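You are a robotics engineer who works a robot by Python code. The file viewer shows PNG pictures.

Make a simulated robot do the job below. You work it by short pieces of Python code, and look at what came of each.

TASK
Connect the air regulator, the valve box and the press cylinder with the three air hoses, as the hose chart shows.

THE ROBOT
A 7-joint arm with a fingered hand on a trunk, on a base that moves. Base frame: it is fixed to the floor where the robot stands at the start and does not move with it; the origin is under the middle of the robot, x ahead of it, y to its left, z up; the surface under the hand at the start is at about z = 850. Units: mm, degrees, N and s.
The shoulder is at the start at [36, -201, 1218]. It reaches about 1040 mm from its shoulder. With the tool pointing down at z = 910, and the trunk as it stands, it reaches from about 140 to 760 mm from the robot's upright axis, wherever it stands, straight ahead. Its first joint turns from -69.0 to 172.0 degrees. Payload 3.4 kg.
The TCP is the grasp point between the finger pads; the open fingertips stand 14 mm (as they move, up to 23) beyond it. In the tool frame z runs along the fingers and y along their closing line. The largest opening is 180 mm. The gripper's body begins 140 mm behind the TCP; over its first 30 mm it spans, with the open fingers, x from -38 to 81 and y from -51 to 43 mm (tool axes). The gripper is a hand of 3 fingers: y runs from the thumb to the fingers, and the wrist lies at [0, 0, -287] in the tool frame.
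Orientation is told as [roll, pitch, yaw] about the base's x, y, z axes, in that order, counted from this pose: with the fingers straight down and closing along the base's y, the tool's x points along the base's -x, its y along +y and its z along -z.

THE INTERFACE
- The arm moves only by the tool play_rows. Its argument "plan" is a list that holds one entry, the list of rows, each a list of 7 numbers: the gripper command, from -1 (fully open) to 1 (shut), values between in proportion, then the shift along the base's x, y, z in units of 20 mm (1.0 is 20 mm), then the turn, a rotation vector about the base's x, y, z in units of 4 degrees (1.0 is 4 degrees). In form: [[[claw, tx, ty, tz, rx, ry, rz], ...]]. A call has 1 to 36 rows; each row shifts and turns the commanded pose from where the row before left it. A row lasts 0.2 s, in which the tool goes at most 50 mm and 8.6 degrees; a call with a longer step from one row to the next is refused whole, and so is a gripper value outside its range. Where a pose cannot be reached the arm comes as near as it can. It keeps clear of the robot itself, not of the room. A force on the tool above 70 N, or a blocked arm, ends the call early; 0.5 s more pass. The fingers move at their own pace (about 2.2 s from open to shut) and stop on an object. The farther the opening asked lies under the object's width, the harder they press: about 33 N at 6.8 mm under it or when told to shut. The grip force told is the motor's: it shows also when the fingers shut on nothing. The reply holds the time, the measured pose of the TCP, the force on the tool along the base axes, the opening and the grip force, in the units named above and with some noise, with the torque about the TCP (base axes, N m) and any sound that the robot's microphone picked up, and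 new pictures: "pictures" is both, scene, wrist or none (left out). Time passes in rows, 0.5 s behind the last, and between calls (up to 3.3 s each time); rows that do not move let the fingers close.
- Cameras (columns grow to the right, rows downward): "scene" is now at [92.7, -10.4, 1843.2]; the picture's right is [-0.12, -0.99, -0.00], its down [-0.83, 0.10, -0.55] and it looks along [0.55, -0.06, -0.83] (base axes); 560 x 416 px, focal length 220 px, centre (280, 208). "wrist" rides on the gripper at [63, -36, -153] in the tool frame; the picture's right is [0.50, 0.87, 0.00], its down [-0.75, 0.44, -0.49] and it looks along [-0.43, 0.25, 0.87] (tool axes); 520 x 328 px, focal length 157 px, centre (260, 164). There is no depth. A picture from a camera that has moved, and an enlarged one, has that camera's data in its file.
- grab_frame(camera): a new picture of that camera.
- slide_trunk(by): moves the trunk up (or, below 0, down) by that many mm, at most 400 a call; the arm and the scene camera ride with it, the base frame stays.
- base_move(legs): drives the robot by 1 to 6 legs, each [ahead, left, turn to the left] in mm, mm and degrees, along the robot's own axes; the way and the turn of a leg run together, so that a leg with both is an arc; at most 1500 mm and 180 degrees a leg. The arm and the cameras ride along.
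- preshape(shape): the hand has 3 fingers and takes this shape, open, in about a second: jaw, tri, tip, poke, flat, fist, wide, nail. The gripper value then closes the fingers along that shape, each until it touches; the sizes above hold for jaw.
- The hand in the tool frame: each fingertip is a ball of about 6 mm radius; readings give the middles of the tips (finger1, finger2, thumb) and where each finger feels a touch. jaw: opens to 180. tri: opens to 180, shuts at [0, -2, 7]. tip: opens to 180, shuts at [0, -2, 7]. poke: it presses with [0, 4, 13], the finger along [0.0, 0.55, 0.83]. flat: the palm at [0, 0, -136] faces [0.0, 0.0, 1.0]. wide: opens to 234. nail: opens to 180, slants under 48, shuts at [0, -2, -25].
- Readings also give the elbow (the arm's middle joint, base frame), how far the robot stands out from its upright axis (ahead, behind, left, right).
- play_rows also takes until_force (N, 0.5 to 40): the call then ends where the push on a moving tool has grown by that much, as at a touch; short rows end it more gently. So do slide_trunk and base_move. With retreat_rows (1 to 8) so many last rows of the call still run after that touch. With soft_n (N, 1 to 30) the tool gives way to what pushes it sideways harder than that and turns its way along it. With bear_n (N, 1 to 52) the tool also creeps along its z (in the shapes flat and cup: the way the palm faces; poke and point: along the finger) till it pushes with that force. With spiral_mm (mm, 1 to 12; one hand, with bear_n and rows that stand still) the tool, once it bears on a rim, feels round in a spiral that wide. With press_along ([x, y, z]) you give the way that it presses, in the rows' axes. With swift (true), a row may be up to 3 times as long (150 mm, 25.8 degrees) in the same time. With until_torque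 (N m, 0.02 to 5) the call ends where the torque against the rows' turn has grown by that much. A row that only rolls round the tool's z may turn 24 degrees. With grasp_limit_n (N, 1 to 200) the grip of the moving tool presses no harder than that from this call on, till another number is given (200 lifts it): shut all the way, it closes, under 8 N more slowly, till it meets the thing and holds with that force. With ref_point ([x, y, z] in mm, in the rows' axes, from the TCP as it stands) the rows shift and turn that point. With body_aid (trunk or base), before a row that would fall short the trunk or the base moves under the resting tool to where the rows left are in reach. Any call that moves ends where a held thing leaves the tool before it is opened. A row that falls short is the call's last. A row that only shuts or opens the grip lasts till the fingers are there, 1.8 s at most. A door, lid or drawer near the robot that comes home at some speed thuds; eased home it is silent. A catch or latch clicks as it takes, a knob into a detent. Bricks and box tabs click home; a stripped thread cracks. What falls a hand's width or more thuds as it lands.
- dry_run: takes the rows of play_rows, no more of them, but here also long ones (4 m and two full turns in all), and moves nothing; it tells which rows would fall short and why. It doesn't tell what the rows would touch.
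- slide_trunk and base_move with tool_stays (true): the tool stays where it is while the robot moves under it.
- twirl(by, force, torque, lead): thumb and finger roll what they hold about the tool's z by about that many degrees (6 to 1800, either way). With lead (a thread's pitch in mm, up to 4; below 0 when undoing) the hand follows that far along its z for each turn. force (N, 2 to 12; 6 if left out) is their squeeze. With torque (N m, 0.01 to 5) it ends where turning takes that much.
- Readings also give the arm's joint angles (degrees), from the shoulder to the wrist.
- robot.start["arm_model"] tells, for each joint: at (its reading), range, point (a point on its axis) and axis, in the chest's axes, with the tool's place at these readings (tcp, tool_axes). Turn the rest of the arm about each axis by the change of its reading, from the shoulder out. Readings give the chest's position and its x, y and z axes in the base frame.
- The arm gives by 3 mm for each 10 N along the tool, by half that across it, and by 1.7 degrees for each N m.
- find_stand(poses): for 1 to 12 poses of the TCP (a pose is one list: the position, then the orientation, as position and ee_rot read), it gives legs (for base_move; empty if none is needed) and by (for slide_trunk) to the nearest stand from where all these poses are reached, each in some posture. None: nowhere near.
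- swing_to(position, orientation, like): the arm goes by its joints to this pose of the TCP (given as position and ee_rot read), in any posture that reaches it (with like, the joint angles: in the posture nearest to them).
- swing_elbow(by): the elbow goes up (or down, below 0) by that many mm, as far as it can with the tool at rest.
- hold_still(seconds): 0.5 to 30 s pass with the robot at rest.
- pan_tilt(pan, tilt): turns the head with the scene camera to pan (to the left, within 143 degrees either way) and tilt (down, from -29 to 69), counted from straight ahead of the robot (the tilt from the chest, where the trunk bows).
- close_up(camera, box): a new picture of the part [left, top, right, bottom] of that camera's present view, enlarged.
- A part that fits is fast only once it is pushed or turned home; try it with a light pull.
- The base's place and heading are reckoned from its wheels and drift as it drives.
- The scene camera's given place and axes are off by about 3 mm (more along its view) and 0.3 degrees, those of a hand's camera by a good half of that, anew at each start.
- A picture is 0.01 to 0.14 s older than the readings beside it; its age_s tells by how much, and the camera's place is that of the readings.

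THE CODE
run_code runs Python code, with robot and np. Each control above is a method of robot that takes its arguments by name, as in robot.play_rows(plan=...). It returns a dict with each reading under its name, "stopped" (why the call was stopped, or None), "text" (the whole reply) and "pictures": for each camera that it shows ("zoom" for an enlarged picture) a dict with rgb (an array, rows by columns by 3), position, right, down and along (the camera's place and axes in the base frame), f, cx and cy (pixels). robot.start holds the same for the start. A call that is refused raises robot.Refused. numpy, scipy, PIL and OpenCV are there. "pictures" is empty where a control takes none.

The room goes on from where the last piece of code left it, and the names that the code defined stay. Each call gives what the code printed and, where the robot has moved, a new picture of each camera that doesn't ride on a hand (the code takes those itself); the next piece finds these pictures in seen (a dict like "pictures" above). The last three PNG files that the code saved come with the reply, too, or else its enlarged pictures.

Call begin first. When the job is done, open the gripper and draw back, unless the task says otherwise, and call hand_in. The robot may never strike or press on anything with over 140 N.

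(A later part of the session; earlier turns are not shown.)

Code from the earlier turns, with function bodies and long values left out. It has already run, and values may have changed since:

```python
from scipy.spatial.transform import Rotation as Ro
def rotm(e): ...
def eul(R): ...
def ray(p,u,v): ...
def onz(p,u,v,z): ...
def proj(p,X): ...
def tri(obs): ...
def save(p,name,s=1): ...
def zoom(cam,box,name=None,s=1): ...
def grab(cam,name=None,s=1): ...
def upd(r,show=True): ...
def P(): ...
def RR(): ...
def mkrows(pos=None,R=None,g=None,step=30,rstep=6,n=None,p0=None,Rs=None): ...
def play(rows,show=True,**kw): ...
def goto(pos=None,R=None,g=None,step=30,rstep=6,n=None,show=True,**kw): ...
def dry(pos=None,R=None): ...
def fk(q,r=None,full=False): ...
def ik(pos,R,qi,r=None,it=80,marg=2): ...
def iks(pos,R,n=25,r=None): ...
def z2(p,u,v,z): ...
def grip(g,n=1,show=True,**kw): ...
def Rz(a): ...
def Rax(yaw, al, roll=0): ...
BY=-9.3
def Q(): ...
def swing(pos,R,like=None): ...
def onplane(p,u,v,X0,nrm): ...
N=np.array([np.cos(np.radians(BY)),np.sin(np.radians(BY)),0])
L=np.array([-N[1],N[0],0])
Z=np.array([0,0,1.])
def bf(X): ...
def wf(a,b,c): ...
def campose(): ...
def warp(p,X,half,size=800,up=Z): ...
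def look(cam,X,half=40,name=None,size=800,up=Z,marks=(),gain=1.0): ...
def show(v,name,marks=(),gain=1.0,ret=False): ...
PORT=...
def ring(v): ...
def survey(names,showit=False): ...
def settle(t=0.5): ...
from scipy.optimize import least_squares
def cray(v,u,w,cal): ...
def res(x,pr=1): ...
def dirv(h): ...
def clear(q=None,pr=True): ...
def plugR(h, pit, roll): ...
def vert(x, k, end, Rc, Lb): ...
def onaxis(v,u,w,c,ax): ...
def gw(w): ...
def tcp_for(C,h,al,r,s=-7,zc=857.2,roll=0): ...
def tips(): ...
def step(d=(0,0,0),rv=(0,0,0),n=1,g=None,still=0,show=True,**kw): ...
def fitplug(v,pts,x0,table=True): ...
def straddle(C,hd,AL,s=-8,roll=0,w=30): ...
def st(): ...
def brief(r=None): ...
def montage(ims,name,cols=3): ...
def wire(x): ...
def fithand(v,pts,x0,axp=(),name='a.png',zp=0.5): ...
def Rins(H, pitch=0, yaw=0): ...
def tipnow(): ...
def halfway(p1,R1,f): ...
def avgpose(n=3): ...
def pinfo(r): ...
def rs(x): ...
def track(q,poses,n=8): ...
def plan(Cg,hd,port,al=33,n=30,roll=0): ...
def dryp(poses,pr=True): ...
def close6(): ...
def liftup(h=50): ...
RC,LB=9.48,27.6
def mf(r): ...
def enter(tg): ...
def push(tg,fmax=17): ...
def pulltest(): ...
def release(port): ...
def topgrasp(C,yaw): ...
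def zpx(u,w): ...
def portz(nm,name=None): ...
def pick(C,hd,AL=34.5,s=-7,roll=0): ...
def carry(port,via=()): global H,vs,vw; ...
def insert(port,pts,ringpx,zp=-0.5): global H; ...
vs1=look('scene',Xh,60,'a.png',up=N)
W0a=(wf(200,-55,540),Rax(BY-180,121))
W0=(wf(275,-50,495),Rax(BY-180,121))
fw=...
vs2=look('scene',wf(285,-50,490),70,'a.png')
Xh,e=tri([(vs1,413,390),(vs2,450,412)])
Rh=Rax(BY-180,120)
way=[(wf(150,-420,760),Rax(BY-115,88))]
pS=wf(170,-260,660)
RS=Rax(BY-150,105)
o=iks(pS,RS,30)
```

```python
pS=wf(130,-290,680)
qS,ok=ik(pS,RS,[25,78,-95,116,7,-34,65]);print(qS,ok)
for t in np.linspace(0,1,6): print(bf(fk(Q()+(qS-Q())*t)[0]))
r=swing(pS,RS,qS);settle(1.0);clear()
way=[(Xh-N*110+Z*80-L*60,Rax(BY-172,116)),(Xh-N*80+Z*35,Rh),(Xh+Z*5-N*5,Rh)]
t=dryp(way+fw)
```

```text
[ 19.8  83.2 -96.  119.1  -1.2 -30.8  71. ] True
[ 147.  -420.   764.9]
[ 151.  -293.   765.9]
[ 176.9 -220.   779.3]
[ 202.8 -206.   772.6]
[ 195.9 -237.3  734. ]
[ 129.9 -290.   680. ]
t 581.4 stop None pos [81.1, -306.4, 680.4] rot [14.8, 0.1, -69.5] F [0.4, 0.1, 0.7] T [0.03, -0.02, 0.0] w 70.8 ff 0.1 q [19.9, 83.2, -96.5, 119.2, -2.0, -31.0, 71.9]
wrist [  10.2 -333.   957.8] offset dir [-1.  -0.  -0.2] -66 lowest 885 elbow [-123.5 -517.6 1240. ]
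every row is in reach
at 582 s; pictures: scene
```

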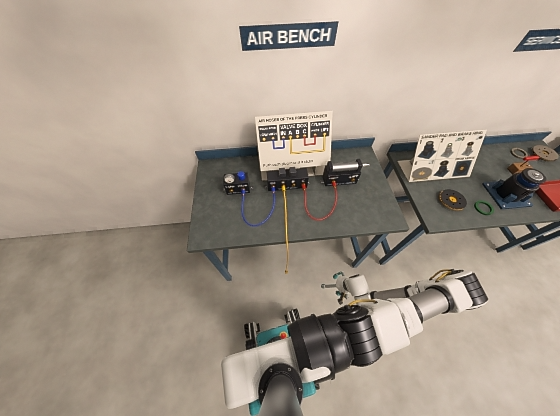

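```python
r=goto(*way[0],g=gw(80),step=25,rstep=5,show=False);print(r['stopped'],r['joint angles']);clear();settle(1.0)
v1=look('wrist',Xh,50,'a.png',marks=[Xh])
r=goto(*way[1],step=20,rstep=5,show=False);print(r['stopped'],r['joint angles']);clear();settle(1.0)
v2=look('wrist',Xh,50,'b.png',marks=[Xh])
```

```text
None [8.9, 45.8, -85.3, 92.7, -19.3, -48.0, 100.2]
wrist [  30.4 -142.3  799.3] offset dir [-0.9 -0.2 -0.4] -66 lowest 710 elbow [ -99.1 -389.7 1028. ]
None [8.8, 30.9, -82.7, 75.6, -23.6, -49.7, 108.0]
wrist [ 53.4 -71.1 743.2] offset dir [-0.9 -0.2 -0.5] -66 lowest 650 elbow [ -88.6 -307.   975.9]
at 589 s; pictures: scene, a.png, b.png
```

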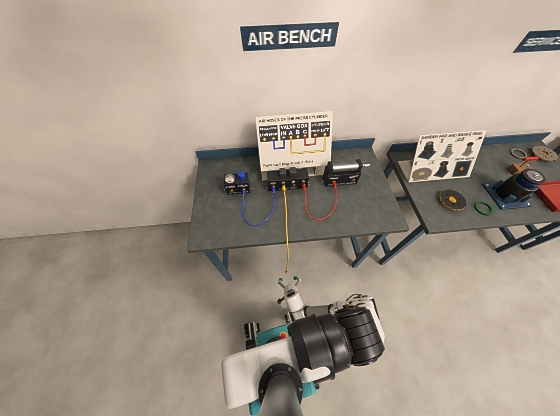

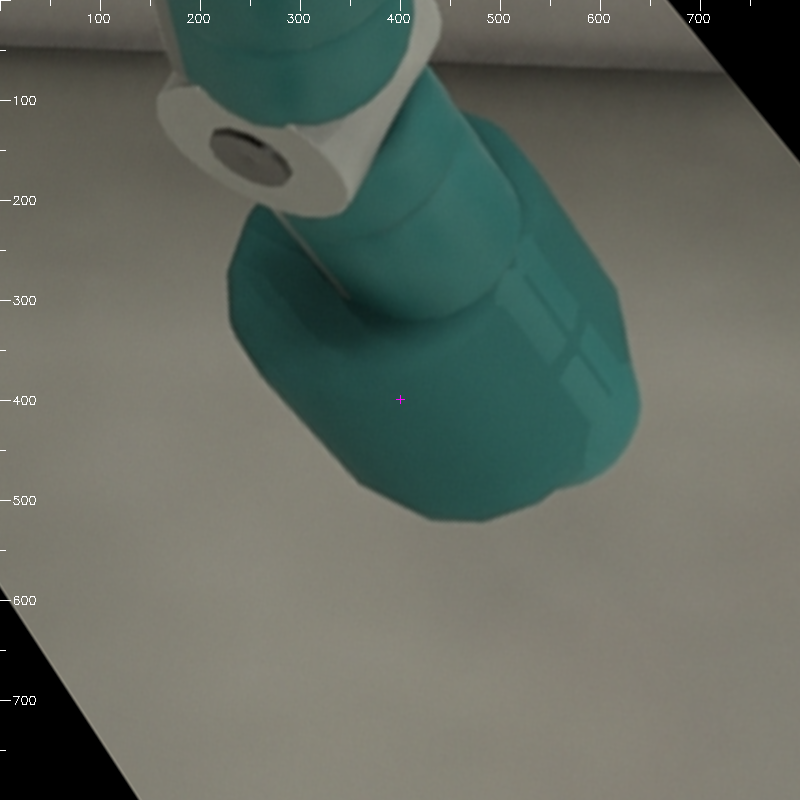

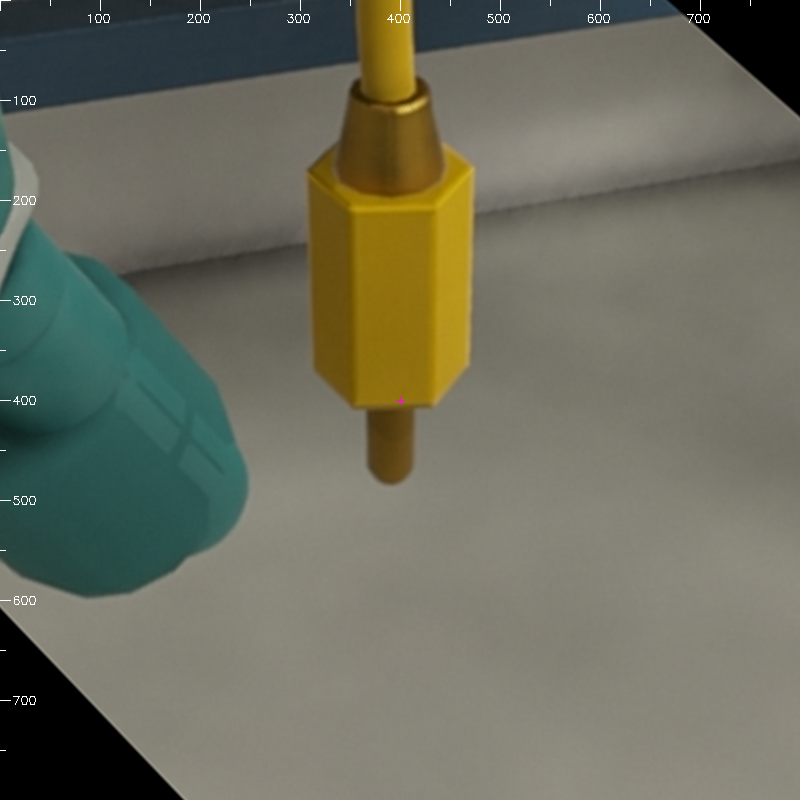

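```python
Rd0=np.c_[-Z,-L,-N]
def vertg(c,Rp,k,end):
    an=np.radians(60*k);return c+Rp@np.array([end*LB/2,-RC*np.sin(an),RC*np.cos(an)])
def fitfree(obs,c0,Rb):
    def rs(x):
        Rp=Ro.from_rotvec(x[3:6]).as_matrix()@Rb
        e=[]
        for v,pts,axp in obs:
            e+=[proj(v,vertg(x[:3],Rp,k,en))-[u,w] for k,en,u,w in pts]
            e+=[proj(v,x[:3]+Rp[:,0]*s_)-[u,w] for s_,u,w in axp]
        return np.concatenate(e)
    s=least_squares(rs,np.r_[c0,0,0,0]);Rp=Ro.from_rotvec(s.x[3:6]).as_matrix()@Rb
    print('c',bf(s.x[:3]),'axis',np.round(bf(Rp[:,0]),3).tolist(),'res',np.abs(s.fun).max().round(1));return s.x[:3],Rp
o2=(v2,[(2,-1,308,172),(1,-1,352,209),(0,-1,432,208),(-1,-1,473,168),(2,1,315,368),(1,1,354,408),(0,1,432,406),(-1,1,470,363)],[(27.5,390,464)])
Ch,Rp=fitfree([o2],Xh,Rd0)
def airpose(Ch,ax,al=30,s=-6,zb=-4.0,r=17):
    top=-N-ax*(-N@ax);top/=np.linalg.norm(top);B=np.c_[ax,np.cross(top,ax),top]
    R=B@Rax(0,al);M=Ch+ax*s+top*zb
    return M-R@np.array([0,r/2,7]),R
p,R=airpose(Ch,Rp[:,0])
r=goto(p-N*32,R,g=gw(50),step=10,show=False);settle(1.0);clear()
v3=look('wrist',Ch,36,'a.png',marks=[np.array([vertg(Ch,Rp,k,1),vertg(Ch,Rp,k,-1)]) for k in (-1,0,1,2)])
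```

```text
c [290.2 -58.8 477.3] axis [-0.032, 0.008, -0.999] res 6.2
wrist [103.6 -80.6 741.5] offset dir [-0.9 -0.1 -0.5] -66 lowest 649 elbow [ -60.7 -299.5  977.1]
at 591 s; pictures: scene, a.png
```

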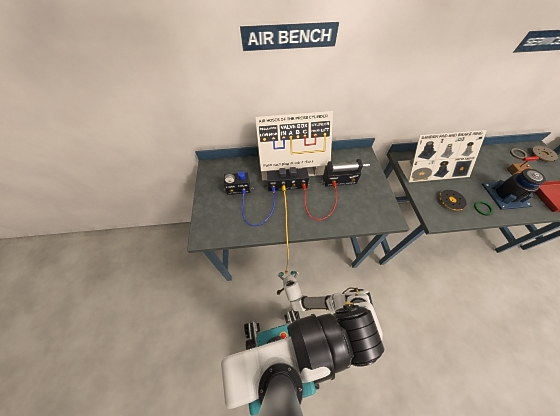

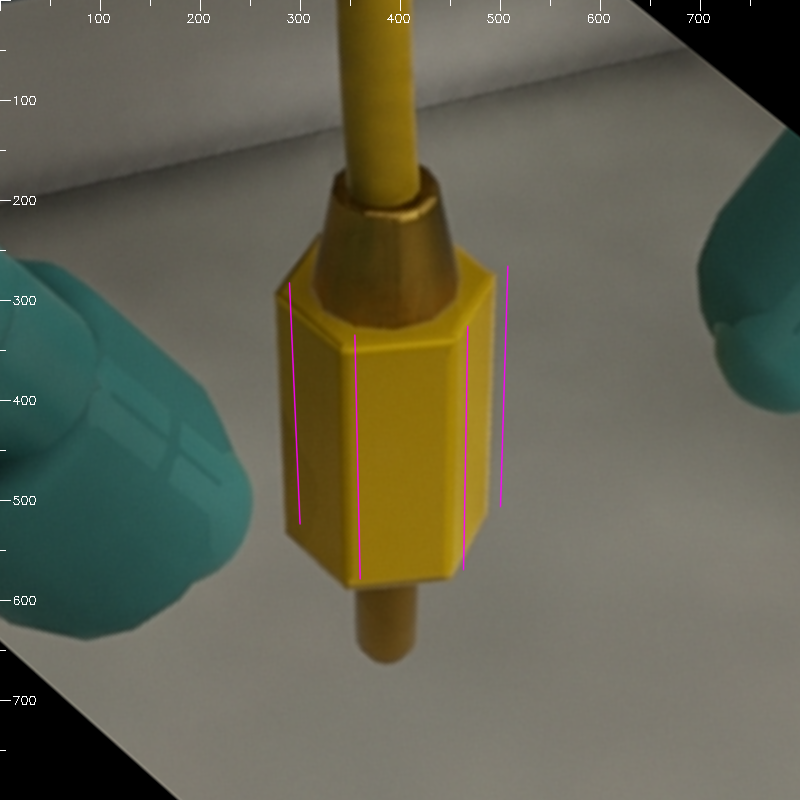

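```python
o3=(v3,[(2,-1,277,293),(1,-1,343,350),(0,-1,453,342),(-1,-1,496,275),(2,1,286,531),(1,1,347,587),(0,1,450,578),(-1,1,487,516)],[])
fitfree([o3],Ch,Rp)
Ch,Rp=fitfree([o2,o3],Ch,Rp)
p,R=airpose(Ch,Rp[:,0],al=30,s=-6,zb=-4.0)
r=goto(p,R,g=gw(40),step=6,show=False);settle(0.8)
e=p-P();print(e)
if np.linalg.norm(e)>1: step(e,still=2,show=False)
r=grip(gw(28),3,show=False);brief()
B=np.c_[Rp[:,0],np.cross(-N,Rp[:,0]),-N];print(np.round((tips()-Ch)@B,1).tolist())
v4=look('wrist',P()+RR()@[0,0,12],36,'a.png',up=-RR()[:,1])
```

```text
c [289.8 -57.4 476.9] axis [-0.007, 0.005, -1.0] res 2.8
c [289.9 -57.9 477.1] axis [-0.014, 0.001, -1.0] res 9.4
[ 1.1 -2.8 -1. ]
t 595.7 P [284.5 -57.9 485.3] w 28.7 ff 0.0 tips [[18.0, 10.4, 7.3], [-18.4, 11.0, 6.2], [-0.8, -21.1, 6.9]] ['mean force: [-0.03, -0.03, 0.04]'] 
[[-6.9, -18.1, -7.3], [-8.2, 18.3, -7.3], [8.3, 0.7, 20.5]]
at 596 s; pictures: scene, a.png
```

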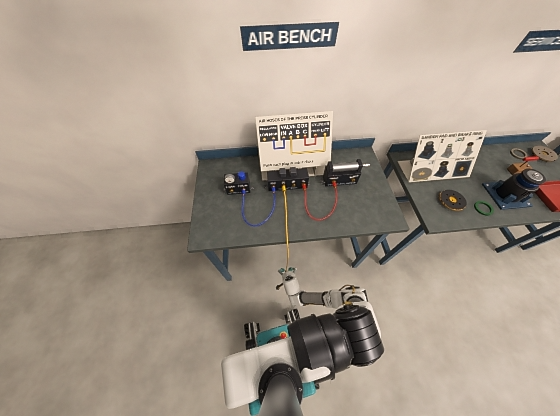

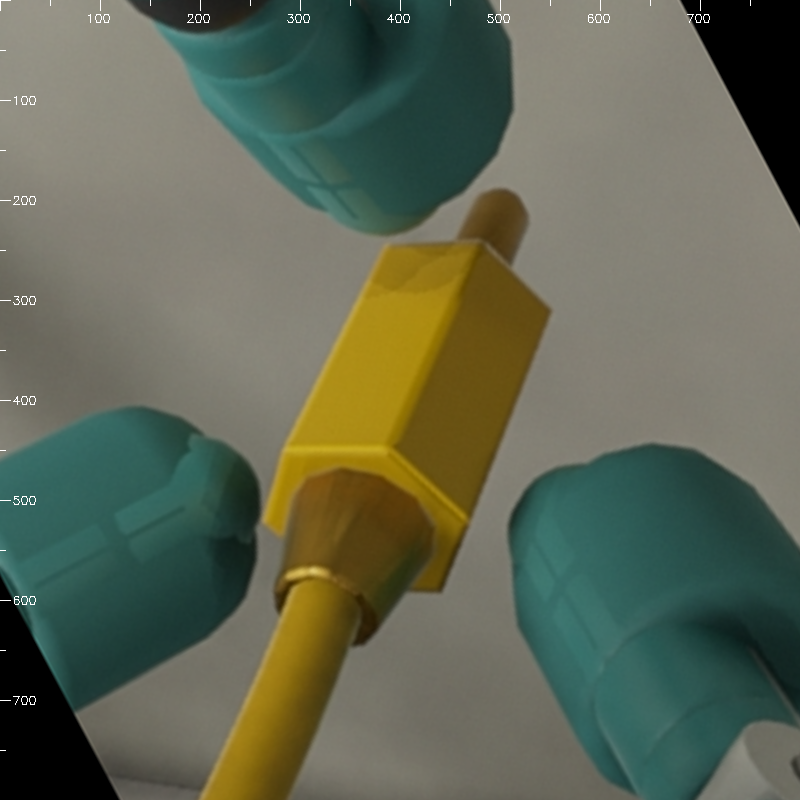

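```python
r=grip(1.0,3,show=False,grasp_limit_n=6);brief()
r=step(still=2,show=False,grasp_limit_n=10);brief()
v4=look('wrist',P()+RR()@[0,0,12],36,'a.png',up=-RR()[:,1])
Ri=Rax(BY,30);pL=PORT['LIFT']-Ri@np.array([0,-11,39.])
fw=[(wf(250,-100,580),Rax(BY-170,114)),(wf(245,-190,720),Rax(BY-145,98)),(wf(245,-330,930),Rax(BY-105,62)),(wf(430,-470,960),Rax(BY-65,40)),(pL-N*45+Z*10,Ri),(pL+N*18,Ri)]
dryp(fw);print(track(Q(),fw,5))
```

```text
t 598.9 P [284.5 -57.9 485.3] w 15.7 ff 6.1 tips [[12.2, 7.5, 6.8], [-12.9, 7.0, 7.6], [-0.6, -13.5, 7.2]] ['mean force: [-0.08, 0.21, -0.06]', 'touch: [[8.5, 6.0, 7.5], [-9.5, 6.2, 7.2], [0.2, -9.2, 8.4]]'] 
t 599.7 P [284.5 -58.  485.3] w 16.1 ff 9.7 tips [[12.2, 7.5, 6.8], [-12.9, 7.0, 7.6], [-0.4, -12.2, 5.6]] ['mean force: [0.09, -0.2, 0.14]', 'touch: [[9.1, 5.6, 7.3], [-8.5, 5.6, 7.3], [0.2, -7.9, 8.7]]'] 
every row is in reach
(np.float64(7.842463526532484), [array([ 18.1,  46.3, -85.4,  96.9,  -3.8, -50. ,  88. ]), array([ 41.9,  68.7, -93.4, 121.6,  38.8, -55.1,  42.7]), array([  68.7,   73.1,  -91.2,  131.7,   67.6, -106. ,   -5.5]), array([  71. ,   72.8, -101.6,  111.9,   29.2,  -92.7,  -53.4]), array([ 17.2,  71.6, -38.9,  67.1, -66.1,   4.9, -34.7]), array([ 29.3,  59.5, -37.7,  50.8, -67.8,  13.4, -44.9])])
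at 600 s; pictures: scene, a.png
```

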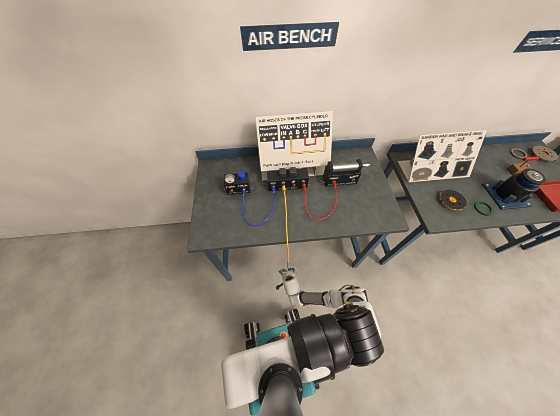

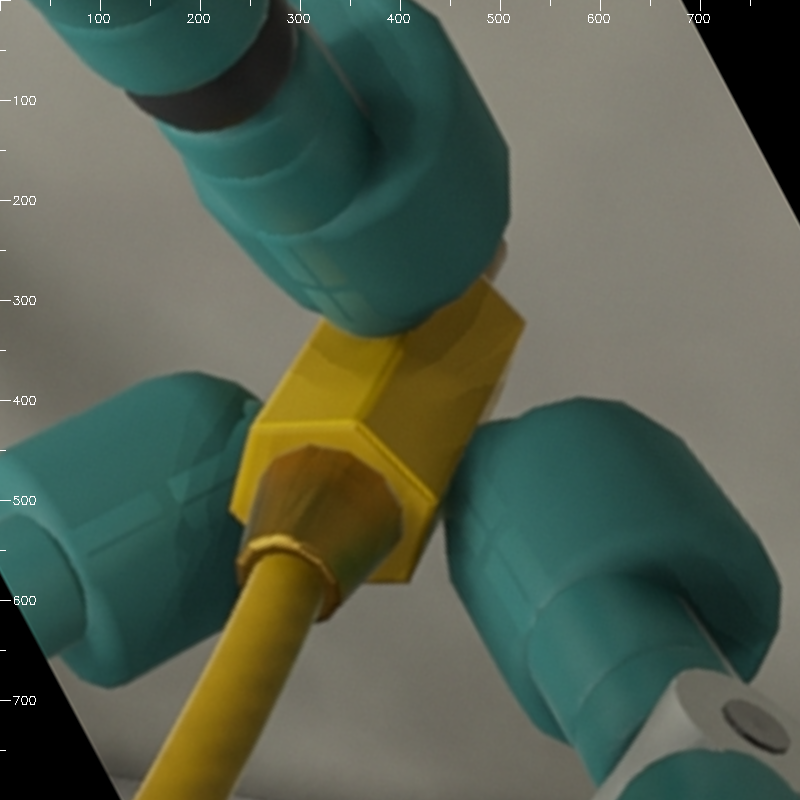

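```python
fw=[(wf(235,-190,540),Rax(BY-140,98)),(wf(190,-330,660),Rax(BY-118,72)),(wf(190,-430,830),Rax(BY-105,55)),(wf(260,-490,950),Rax(BY-90,45)),(wf(440,-510,960),Rax(BY-55,38)),(pL-N*45+Z*10,Ri),(pL+N*18,Ri)]
t=dryp(fw);mm,o=track(Q(),fw,5);print(mm)
for q in o: print(q,end=' ');clear(q)
if 'every' in t:
    for p_,R_ in fw[:2]:
        r=goto(p_,R_,step=12,rstep=3.5,show=False);brief();print(r['joint angles'],r['wrist_force']);clear()
        if r['stopped']: break
    grab('wrist','a.png',1.6)
```

```text
every row is in reach
11.3007601661634
[  38.9   51.8 -108.1   91.    29.7  -33.9   46.5] wrist [ 166.9 -245.9  824.2] offset dir [-1.   0.2 -0.1] -66 lowest 766 elbow [  12.  -419.3 1106.6]
[  61.1   63.  -121.9  109.1   52.   -62.1   12.7] wrist [ 187.9 -285.8  932.9] offset dir [-0.9  0.4  0.1] -66 lowest 882 elbow [  21.3 -466.9 1205.9]
[  76.8   77.2 -123.3  125.6   52.3  -91.    -5.2] wrist [ 185.8 -305.  1065.1] offset dir [-0.9  0.5 -0.1] -66 lowest 1012 elbow [ -40.  -505.3 1274.7]
[  86.6   82.8 -120.2  127.6   45.2 -103.7  -28.5] wrist [ 210.2 -325.3 1152.9] offset dir [-0.8  0.5 -0.3] -66 lowest 1072 elbow [ -69.7 -514.  1296.8]
[  87.    79.  -123.1  111.8   21.8  -78.3  -56.9] wrist [ 253.7 -370.6 1136.7] offset dir [-0.7  0.2 -0.7] -66 lowest 1030 elbow [ -45.2 -508.4 1294.4]
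[  83.    75.7 -118.3   67.4 -116.9   -4.1   38.5] wrist [ 251.1 -542.6 1063. ] offset dir [ 0.2 -0.8  0.5] -66 lowest 997 elbow [ -24.7 -502.  1287.1]
[  89.2   61.1 -134.9   51.7 -122.7  -10.2   59. ] wrist [ 313.2 -552.9 1053. ] offset dir [ 0.3 -0.6  0.7] -66 lowest 986 elbow [  61.6 -462.9 1291.2]
t 603.0 P [ 234.9 -190.3  540.3] w 16.5 ff 9.7 tips [[11.8, 8.0, 8.2], [-13.5, 8.1, 6.5], [0.8, -11.8, 6.0]] ['touch: [[7.8, 7.3, 6.0], [-9.5, 6.9, 5.7], [0.2, -7.3, 8.7]]'] 
[39.8, 51.9, -109.7, 91.5, 28.6, -33.3, 47.9] [-0.2, -1.1, -0.4]
wrist [ 164.5 -245.9  825.3] offset dir [-1.   0.2 -0.1] -66 lowest 766 elbow [  14.3 -421.8 1108.6]
t 606.7 P [ 189.6 -331.3  659. ] w 16.8 ff 9.9 tips [[11.8, 8.0, 8.2], [-12.2, 8.1, 7.2], [0.5, -11.5, 5.7]] ['touch: [[8.0, 6.2, 5.4], [-8.2, 7.0, 5.7], [0.0, -7.4, 8.3]]'] 
[61.1, 63.2, -122.1, 109.7, 51.4, -62.4, 13.5] [0.0, 0.4, 1.0]
wrist [ 185.3 -285.7  933.3] offset dir [-0.9  0.4  0.1] -66 lowest 882 elbow [  20.4 -470.  1205.1]
at 607 s; pictures: scene, a.png
```

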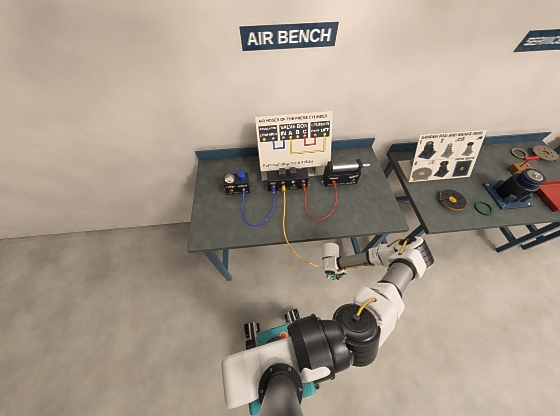

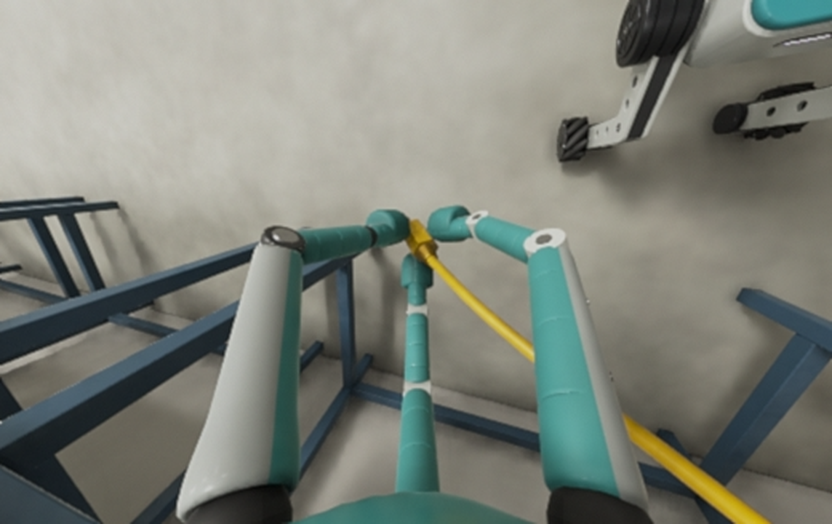

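```python
for p_,R_ in fw[2:5]:
    r=goto(p_,R_,step=12,rstep=3.5,show=False);brief();print(r['joint angles'],r['wrist_force']);clear()
    if r['stopped']: break
s=grab('scene');zoom('scene',[250,160,420,280],'b.png',2)
dryp(fw[5:])
```

```text
t 610.8 P [ 189.9 -428.9  828.8] w 17.1 ff 10.2 tips [[11.8, 8.0, 8.2], [-12.2, 8.1, 7.2], [0.5, -11.5, 5.7]] ['touch: [[9.8, 7.1, 6.0], [-9.7, 6.9, 5.1], [-0.6, -7.5, 8.3]]'] 
[73.7, 77.9, -119.5, 126.9, 51.6, -92.5, -5.3] [0.0, -0.3, -0.1]
wrist [ 182.  -302.8 1065.7] offset dir [-0.9  0.5 -0.1] -66 lowest 1012 elbow [ -45.3 -509.5 1267.2]
t 613.9 P [ 262.4 -489.8  950.8] w 17.1 ff 9.5 tips [[11.8, 8.0, 8.2], [-12.2, 8.1, 7.2], [0.5, -11.5, 5.7]] ['touch: [[8.7, 6.9, 5.6], [-9.5, 6.8, 6.2], [0.2, -8.0, 8.7]]'] 
[79.5, 82.8, -112.8, 128.0, 44.4, -105.0, -28.5] [1.0, 0.1, -0.1]
wrist [ 208.7 -323.6 1154.2] offset dir [-0.8  0.5 -0.3] -66 lowest 1073 elbow [ -70.9 -517.2 1291.8]
t 617.6 P [ 437.8 -509.5  960.4] w 17.0 ff 10.5 tips [[11.8, 8.0, 8.2], [-12.2, 8.1, 7.2], [0.5, -11.5, 5.7]] ['touch: [[8.4, 6.5, 5.3], [-8.7, 6.9, 6.1], [-0.2, -7.5, 7.6]]'] 
[84.9, 80.0, -120.3, 113.5, 21.1, -79.4, -57.0] [0.2, -0.2, -0.4]
wrist [ 246.8 -369.3 1138.5] offset dir [-0.7  0.2 -0.7] -66 lowest 1031 elbow [ -52.5 -513.4 1289.5]
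every row is in reach
at 618 s; pictures: scene, b.png
```

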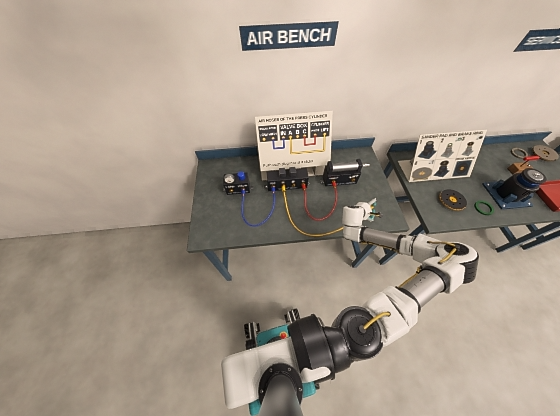

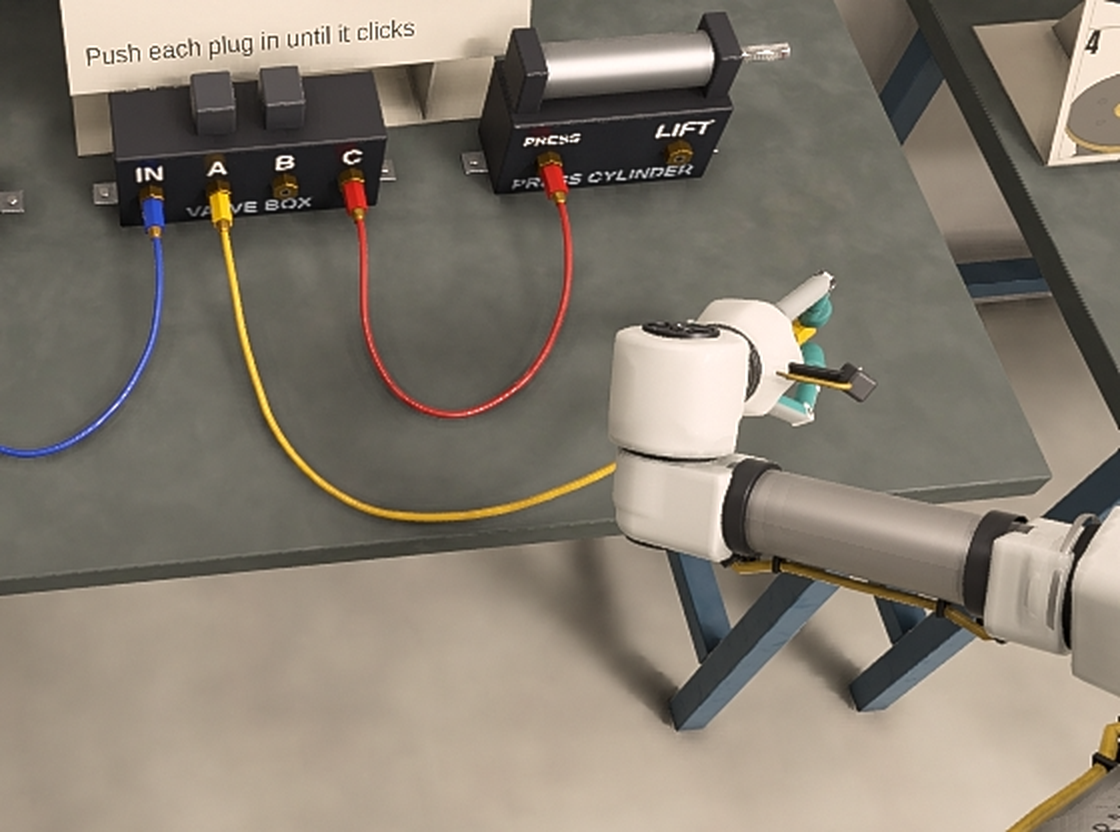

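```python
H=dict(ax=np.array([0,-0.5,0.866]),tip=np.array([0,-11,39.]),c=np.array([0,3.6,12.4]))
r=goto(*fw[5],step=10,rstep=3,show=False);brief();print(r['joint angles'],r['wrist_force']);clear()
settle(0.8);portz('LIFT','b.png')
vs=look('scene',PORT['LIFT']-N*35,70,'c.png',marks=[PORT['LIFT'],tipnow()])
vw=look('wrist',P()+RR()@[0,0,12],36,'a.png')
```

```text
t 624.3 P [ 584.  -495.4  920.7] w 17.2 ff 10.5 tips [[11.8, 8.0, 8.2], [-12.2, 8.1, 7.2], [-0.7, -10.4, 6.3]] ['touch: [[8.1, 6.7, 6.0], [-9.4, 7.2, 5.6], [0.2, -8.7, 7.4]]'] 
[18.7, 73.9, -47.8, 74.0, -27.5, -4.2, -69.0] [0.1, 0.7, -0.2]
wrist [ 249.  -541.2 1066.3] offset dir [-0.5 -0.3 -0.8] -66 lowest 952 elbow [ -82.6 -502.3 1201.5]
LIFT on z=899.8 [ 665.7 -500.1  899.8] on n [ 668.3 -499.3  898.1]
at 625 s; pictures: scene, b.png, c.png, a.png
```

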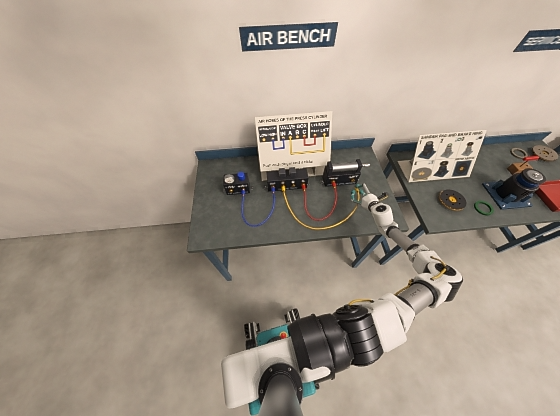

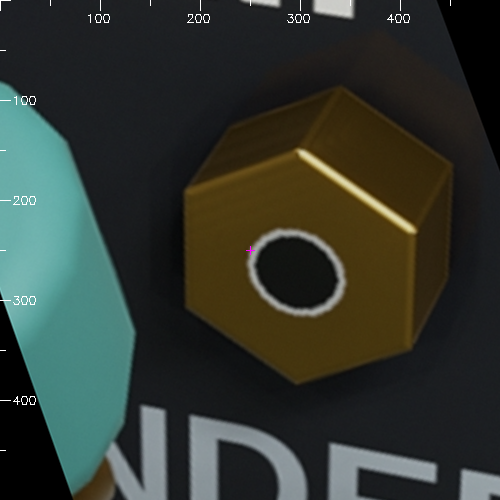

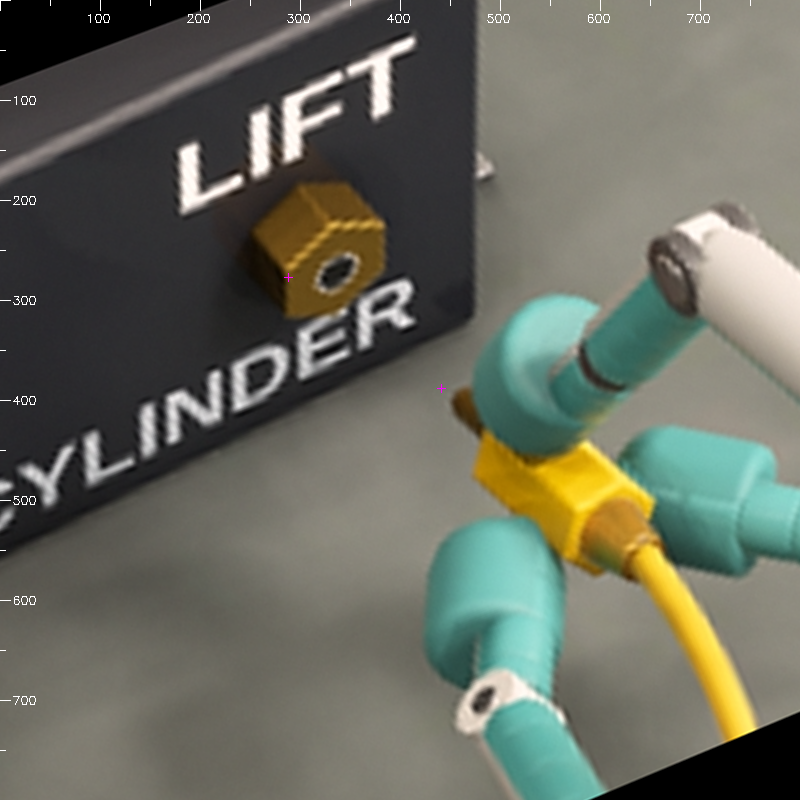

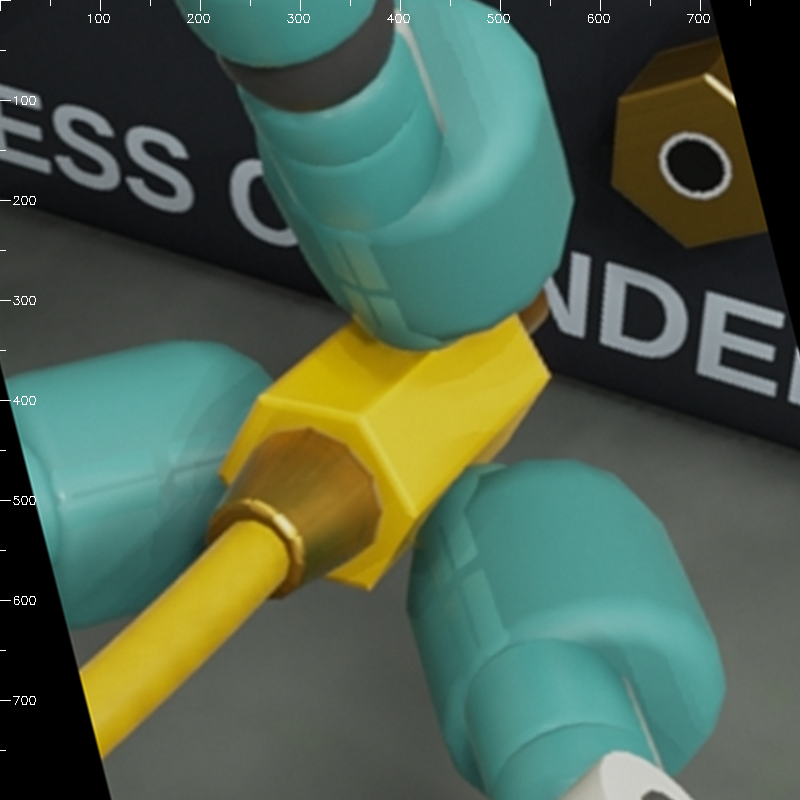

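```python
PORT['LIFT']=wf(666.0,-500,899.6)
x0=np.r_[vw['P']+vw['R']@H['c'],BY,-8,15]
H=fithand(vw,[(-2,-1,220,474),(-1,-1,261,398),(0,-1,356,413),(1,-1,414,515),(2,-1,371,589),(1,1,550,377)],x0,axp=[(-24.3,256,549)],zp=-3.0)
print(bf(onplane(vw,695,165,PORT['LIFT'],N)),bf(tipnow()))
print(proj(vs,tipnow())-proj(vs,PORT['LIFT']),np.array([459,396])-[336,274])
Ri=Rins(H);q,ok=ik(PORT['LIFT']+N*18-Ri@H['tip'],Ri,Q());print(q,ok);clear(q)
```

```text
plug [ 505.1 -586.1  912.8  -10.1  -10.6   20.5] sc 0.999 res 3.8 pinch in plug [-4.2 -1.8 -3.7] thumb [ 0.6  5.  12.8]
 tool: c [-0.5  2.8 10.3] ax [0.011, -0.334, 0.942] alpha 19.5 tip [-0.2 -7.2 38.6]
[ 666.  -499.9  899.7] [ 621.2 -496.8  907.6]
[128.8 135.1] [123 122]
[ 17.7  47.5 -15.4  51.3 -41.7  10.9 -89.2] True
wrist [ 288.4 -557.4 1001.6] offset dir [-0.3  0.  -0.9] -66 lowest 885 elbow [ -34.  -416.8 1073.2]
at 625 s; pictures: a.png
```

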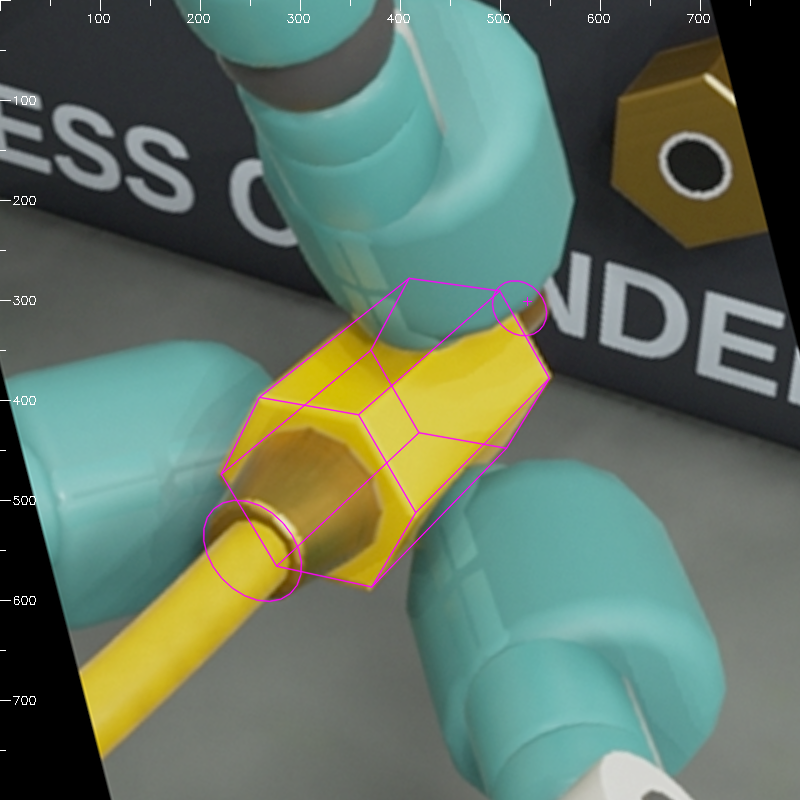

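```python
way=[(PORT['LIFT']-N*33-Ri@H['tip'],Ri),(PORT['LIFT']+N*20-Ri@H['tip'],Ri)]
if 'every' in dryp(way):
    r=goto(*way[0],step=5,rstep=1.5,show=False);settle(0.8);brief();print(Q());clear()
    portz('LIFT')
    vs=look('scene',PORT['LIFT']-N*35,70,'c.png',marks=[PORT['LIFT'],tipnow()])
    vw=look('wrist',P()+RR()@[0,0,14],36,'a.png')
```

```text
every row is in reach
t 628.1 P [ 595.1 -500.8  905.6] w 17.2 ff 10.2 tips [[11.2, 7.7, 6.9], [-12.2, 8.1, 7.2], [0.2, -10.7, 5.4]] ['mean force: [-0.27, -0.05, -0.31]', 'touch: [[8.4, 7.1, 6.3], [-9.1, 6.6, 5.8], [0.0, -8.1, 7.7]]'] 
[  3.8  51.2  -9.4  65.  -39.3   5.7 -88. ]
wrist [ 236.9 -545.8 1004.1] offset dir [-0.3  0.  -0.9] -66 lowest 887 elbow [ -97.1 -434.5 1075.4]
LIFT on z=899.8 [ 663.6 -499.1  899.8] on n [ 666.  -498.3  898.7]
at 628 s; pictures: scene, c.png, a.png
```

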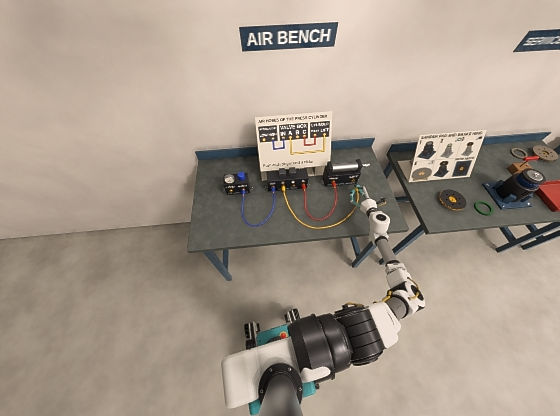

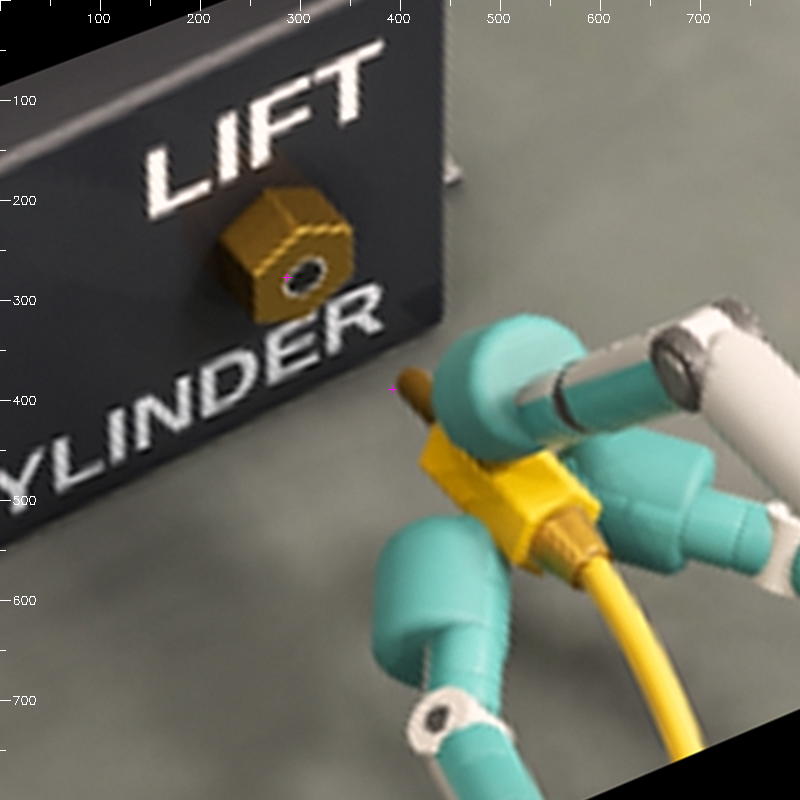

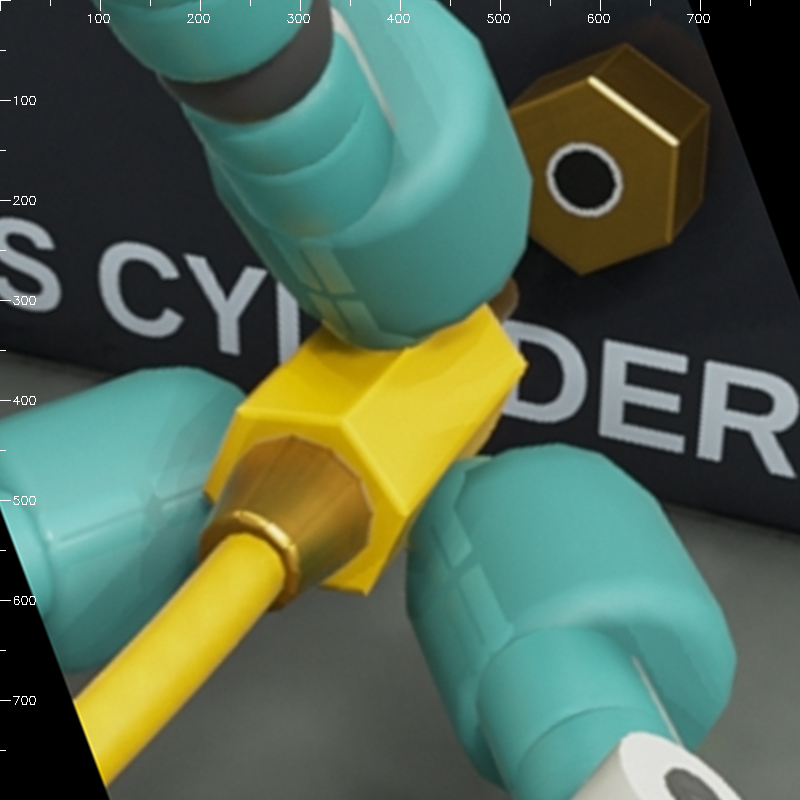

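```python
PORT['LIFT']=wf(665.0,-499,899.4)
x0=np.r_[vw['P']+vw['R']@H['c'],BY,0,20]
H=fithand(vw,[(-2,-1,205,491),(-1,-1,240,410),(0,-1,340,415),(1,-1,405,513),(2,-1,366,594),(1,1,527,365)],x0,axp=[(-24.3,250,560)],zp=-3.5)
pv=onplane(vw,585,180,PORT['LIFT'],N);print(bf(pv),bf(tipnow()))
tg=pv.copy()
d=enter(tg);clear()
if d>2.5: print(push(tg))
look('wrist',P()+RR()@[0,0,15],36,'b.png');
```

```text
plug [ 515.7 -590.8  900.    -9.4   -1.4   21.5] sc 0.998 res 4.0 pinch in plug [-4.8 -1.3 -3.8] thumb [-0.5  4.8 13.3]
 tool: c [-0.3  2.6 10.3] ax [0.01, -0.313, 0.95] alpha 18.2 tip [ 0.  -6.8 38.8]
[ 665.  -498.8  899.1] [ 633.9 -500.5  899. ]
err [ 1.1 -1.2 -0.7]
err [-0.9 -0.1  2.6]
tip [ 659.4 -499.1  900.1] F [-0.  -0.1 -0.3] w 17.1 ff 10.5 ['touch: [[7.9, 7.7, 5.9], [-8.7, 7.6, 7.5], [0.0, -7.9, 8.2]]']
tip [ 661.7 -498.8  900.2] F [ 0.1  0.5 -0.2] w 17.1 ff 9.9 ['touch: [[8.0, 6.9, 6.3], [-9.1, 7.1, 5.7], [0.9, -8.8, 7.8]]']
tip [ 664.8 -499.6  898.8] F [ 0.2 -0.2 -0.1] w 17.1 ff 10.2 ['touch: [[8.1, 7.4, 5.1], [-8.2, 6.3, 5.8], [0.5, -7.7, 7.4]]']
tip [ 667.9 -499.3  901. ] F [-1.   0.2 -0.7] w 17.1 ff 9.5 ['touch: [[8.2, 7.1, 6.5], [-9.8, 7.3, 5.5], [-0.1, -8.2, 7.3]]']
tip [ 669.4 -498.6  898.6] F [-1.9  0.4 -0.9] w 17.1 ff 9.8 ['touch: [[8.3, 7.4, 6.1], [-8.6, 7.1, 5.6], [0.1, -7.2, 7.8]]']
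tip [ 671.5 -498.5  900.5] F [-5.1  0.1 -0.7] w 17.4 ff 9.7 ['touch: [[8.3, 7.1, 7.0], [-9.0, 6.4, 6.3], [-0.4, -7.8, 7.2]]']
depth 6.5
wrist [ 270.4 -555.2  998. ] offset dir [-0.3  0.1 -0.9] -66 lowest 881 elbow [ -54.6 -417.9 1065.3]
tip [ 672.1 -498.7  900.9] F [-6.7  1.1 -0.2] w 16.2 ff 14.0 ['touch: [[7.1, 7.5, 5.9], [-9.2, 6.9, 6.1], [-0.4, -7.3, 6.8]]']
tip [ 674.7 -499.6  900.3] F [-4.8  1.1 -0.9] w 16.2 ff 14.3 ['touch: [[8.2, 7.0, 5.7], [-8.9, 7.2, 6.2], [-0.4, -7.1, 6.5]]']
tip [ 676.1 -499.7  899.6] F [-7.2  1.8 -0.7] w 16.3 ff 13.7 ['touch: [[8.3, 6.7, 5.6], [-9.6, 7.0, 6.7], [-0.4, -7.5, 7.5]]']
tip [ 676.5 -499.6  899.7] F [-9.   1.5 -0.8] w 16.6 ff 13.7 ['touch: [[7.8, 7.3, 6.0], [-10.4, 6.7, 6.9], [0.4, -7.2, 6.9]]']
tip [ 677.  -500.1  898.7] F [-11.1   1.7  -0.2] w 16.6 ff 14.3 ['touch: [[7.3, 7.4, 6.0], [-9.8, 6.5, 6.8], [-0.2, -7.1, 7.1]]']
tip [ 678.3 -499.7  900.3] F [-13.    1.6  -0.2] w 17.2 ff 14.2 ['touch: [[8.0, 7.9, 7.3], [-10.1, 8.0, 6.3], [0.0, -7.1, 6.4]]']
tip [ 683.2 -499.3  899.2] F [-12.    2.1  -0.8] w 17.6 ff 14.1 ['touch: [[6.9, 8.8, 6.0], [-9.9, 8.1, 6.7], [-0.2, -5.4, 6.5]]', 'heard: snap']
True
at 647 s; pictures: scene, a.png, b.png
```

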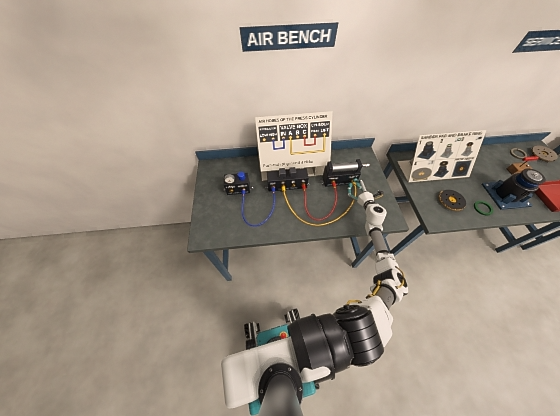

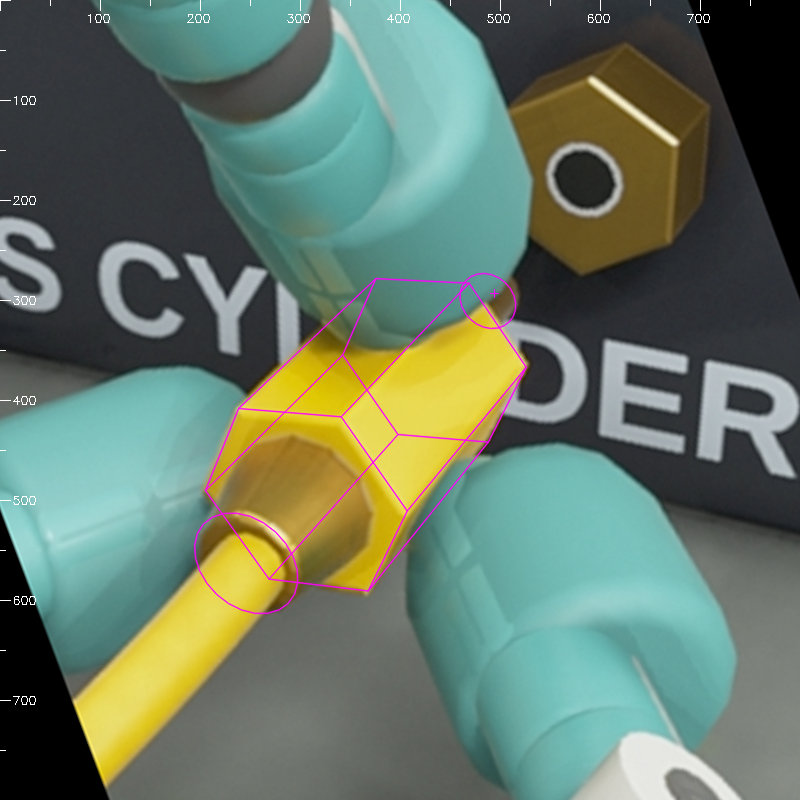

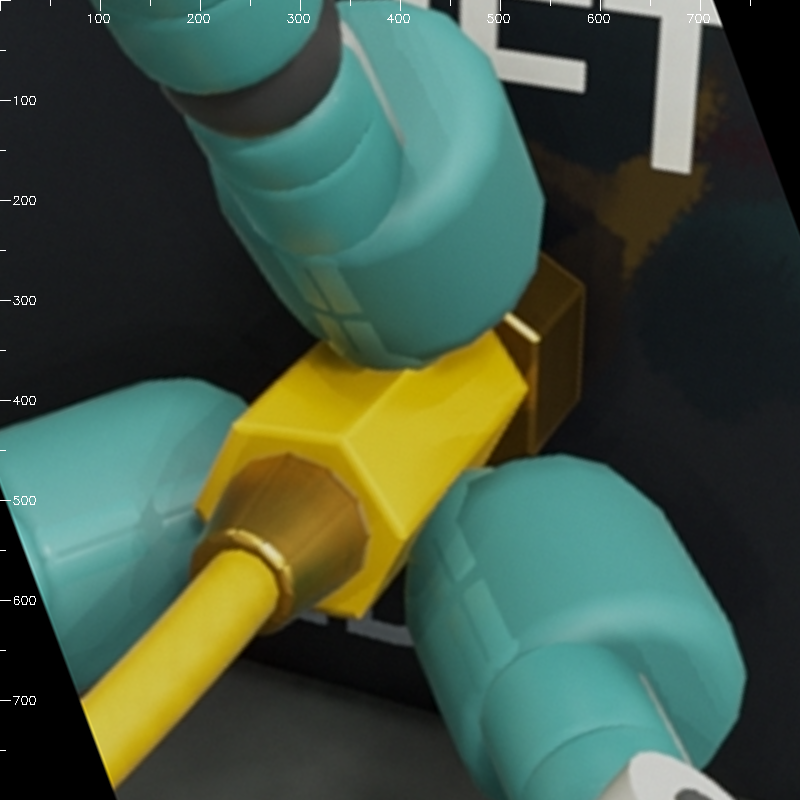

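```python
r=step(-N*5,n=3,still=1,show=False);pinfo(r)
pulltest()
step(N*3,n=2,show=False);grip(gw(45),3,show=False)
r=step(-N*12+Z*25,n=4,still=2,show=False);pinfo(r)
look('wrist',PORT['LIFT']-N*12,36,'a.png')
r=step(-N*25+Z*90,n=5,show=False);print(r['joint angles']);clear()
way=[(wf(430,-620,1100),Rax(BY-10,35))]
if 'every' in dryp(way):
    r=goto(*way[0],g=-1.0,step=20,show=False);print(r['stopped'],r['joint angles']);clear()
r=grip(-1.0,3)
s=grab('scene');zoom('scene',[210,105,385,240],'b.png',2)
```

```text
tip [ 681.8 -499.2  900.2] F [-1.2  1.3 -2.1] w 17.5 ff 14.2 ['touch: [[8.4, 6.8, 6.1], [-10.4, 6.7, 5.7], [0.0, -7.3, 7.3]]']
tip [ 681.4 -499.2  900.1] F [ 2.6  1.6 -2.8] w 17.4 ff 14.0 ['touch: [[8.8, 7.5, 6.1], [-9.9, 7.0, 6.5], [-0.3, -6.8, 7.5]]']
tip [ 679.8 -498.8  900.4] F [ 4.6  2.2 -3.4] w 17.4 ff 14.4 ['touch: [[8.0, 7.2, 6.5], [-10.4, 7.2, 6.0], [0.0, -6.7, 7.1]]']
tip [ 680.1 -498.4  899.6] F [ 9.1  1.7 -3.6] w 17.4 ff 14.2 ['touch: [[8.4, 7.9, 6.0], [-9.8, 7.2, 5.4], [0.1, -6.5, 7.5]]']
tip [ 668.1 -499.   924.5] F [-0.2  0.2  0.5] w 46.2 ff 0.0 []
[2.9, 69.8, -18.2, 77.1, -35.8, -2.0, -71.2]
wrist [ 241.9 -548.4 1111.8] offset dir [-0.3 -0.3 -0.9] -66 lowest 995 elbow [-108.  -496.9 1175.9]
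every row is in reach
None [-58.6, 65.4, 59.0, 110.2, 54.9, -40.4, -152.4]
wrist [  97.5 -603.  1264.7] offset dir [ 0.   0.9 -0.4] -66 lowest 1180 elbow [-253.9 -499.4 1233.3]
t 665.5 stop None pos [323.2, -682.7, 1100.0] rot [-55.0, 0.0, 70.7] F [0.1, -0.2, -0.8] T [0.02, -0.01, -0.03] w 180.2 ff 0.0 q [-58.6, 65.4, 59.0, 110.2, 54.9, -40.4, -152.4]
   >> mean force: [0.23, -0.2, -0.09]
   >> joints allow a turn about the tool's z of: [360.0, -20.0]
at 666 s; pictures: scene, a.png, b.png
```

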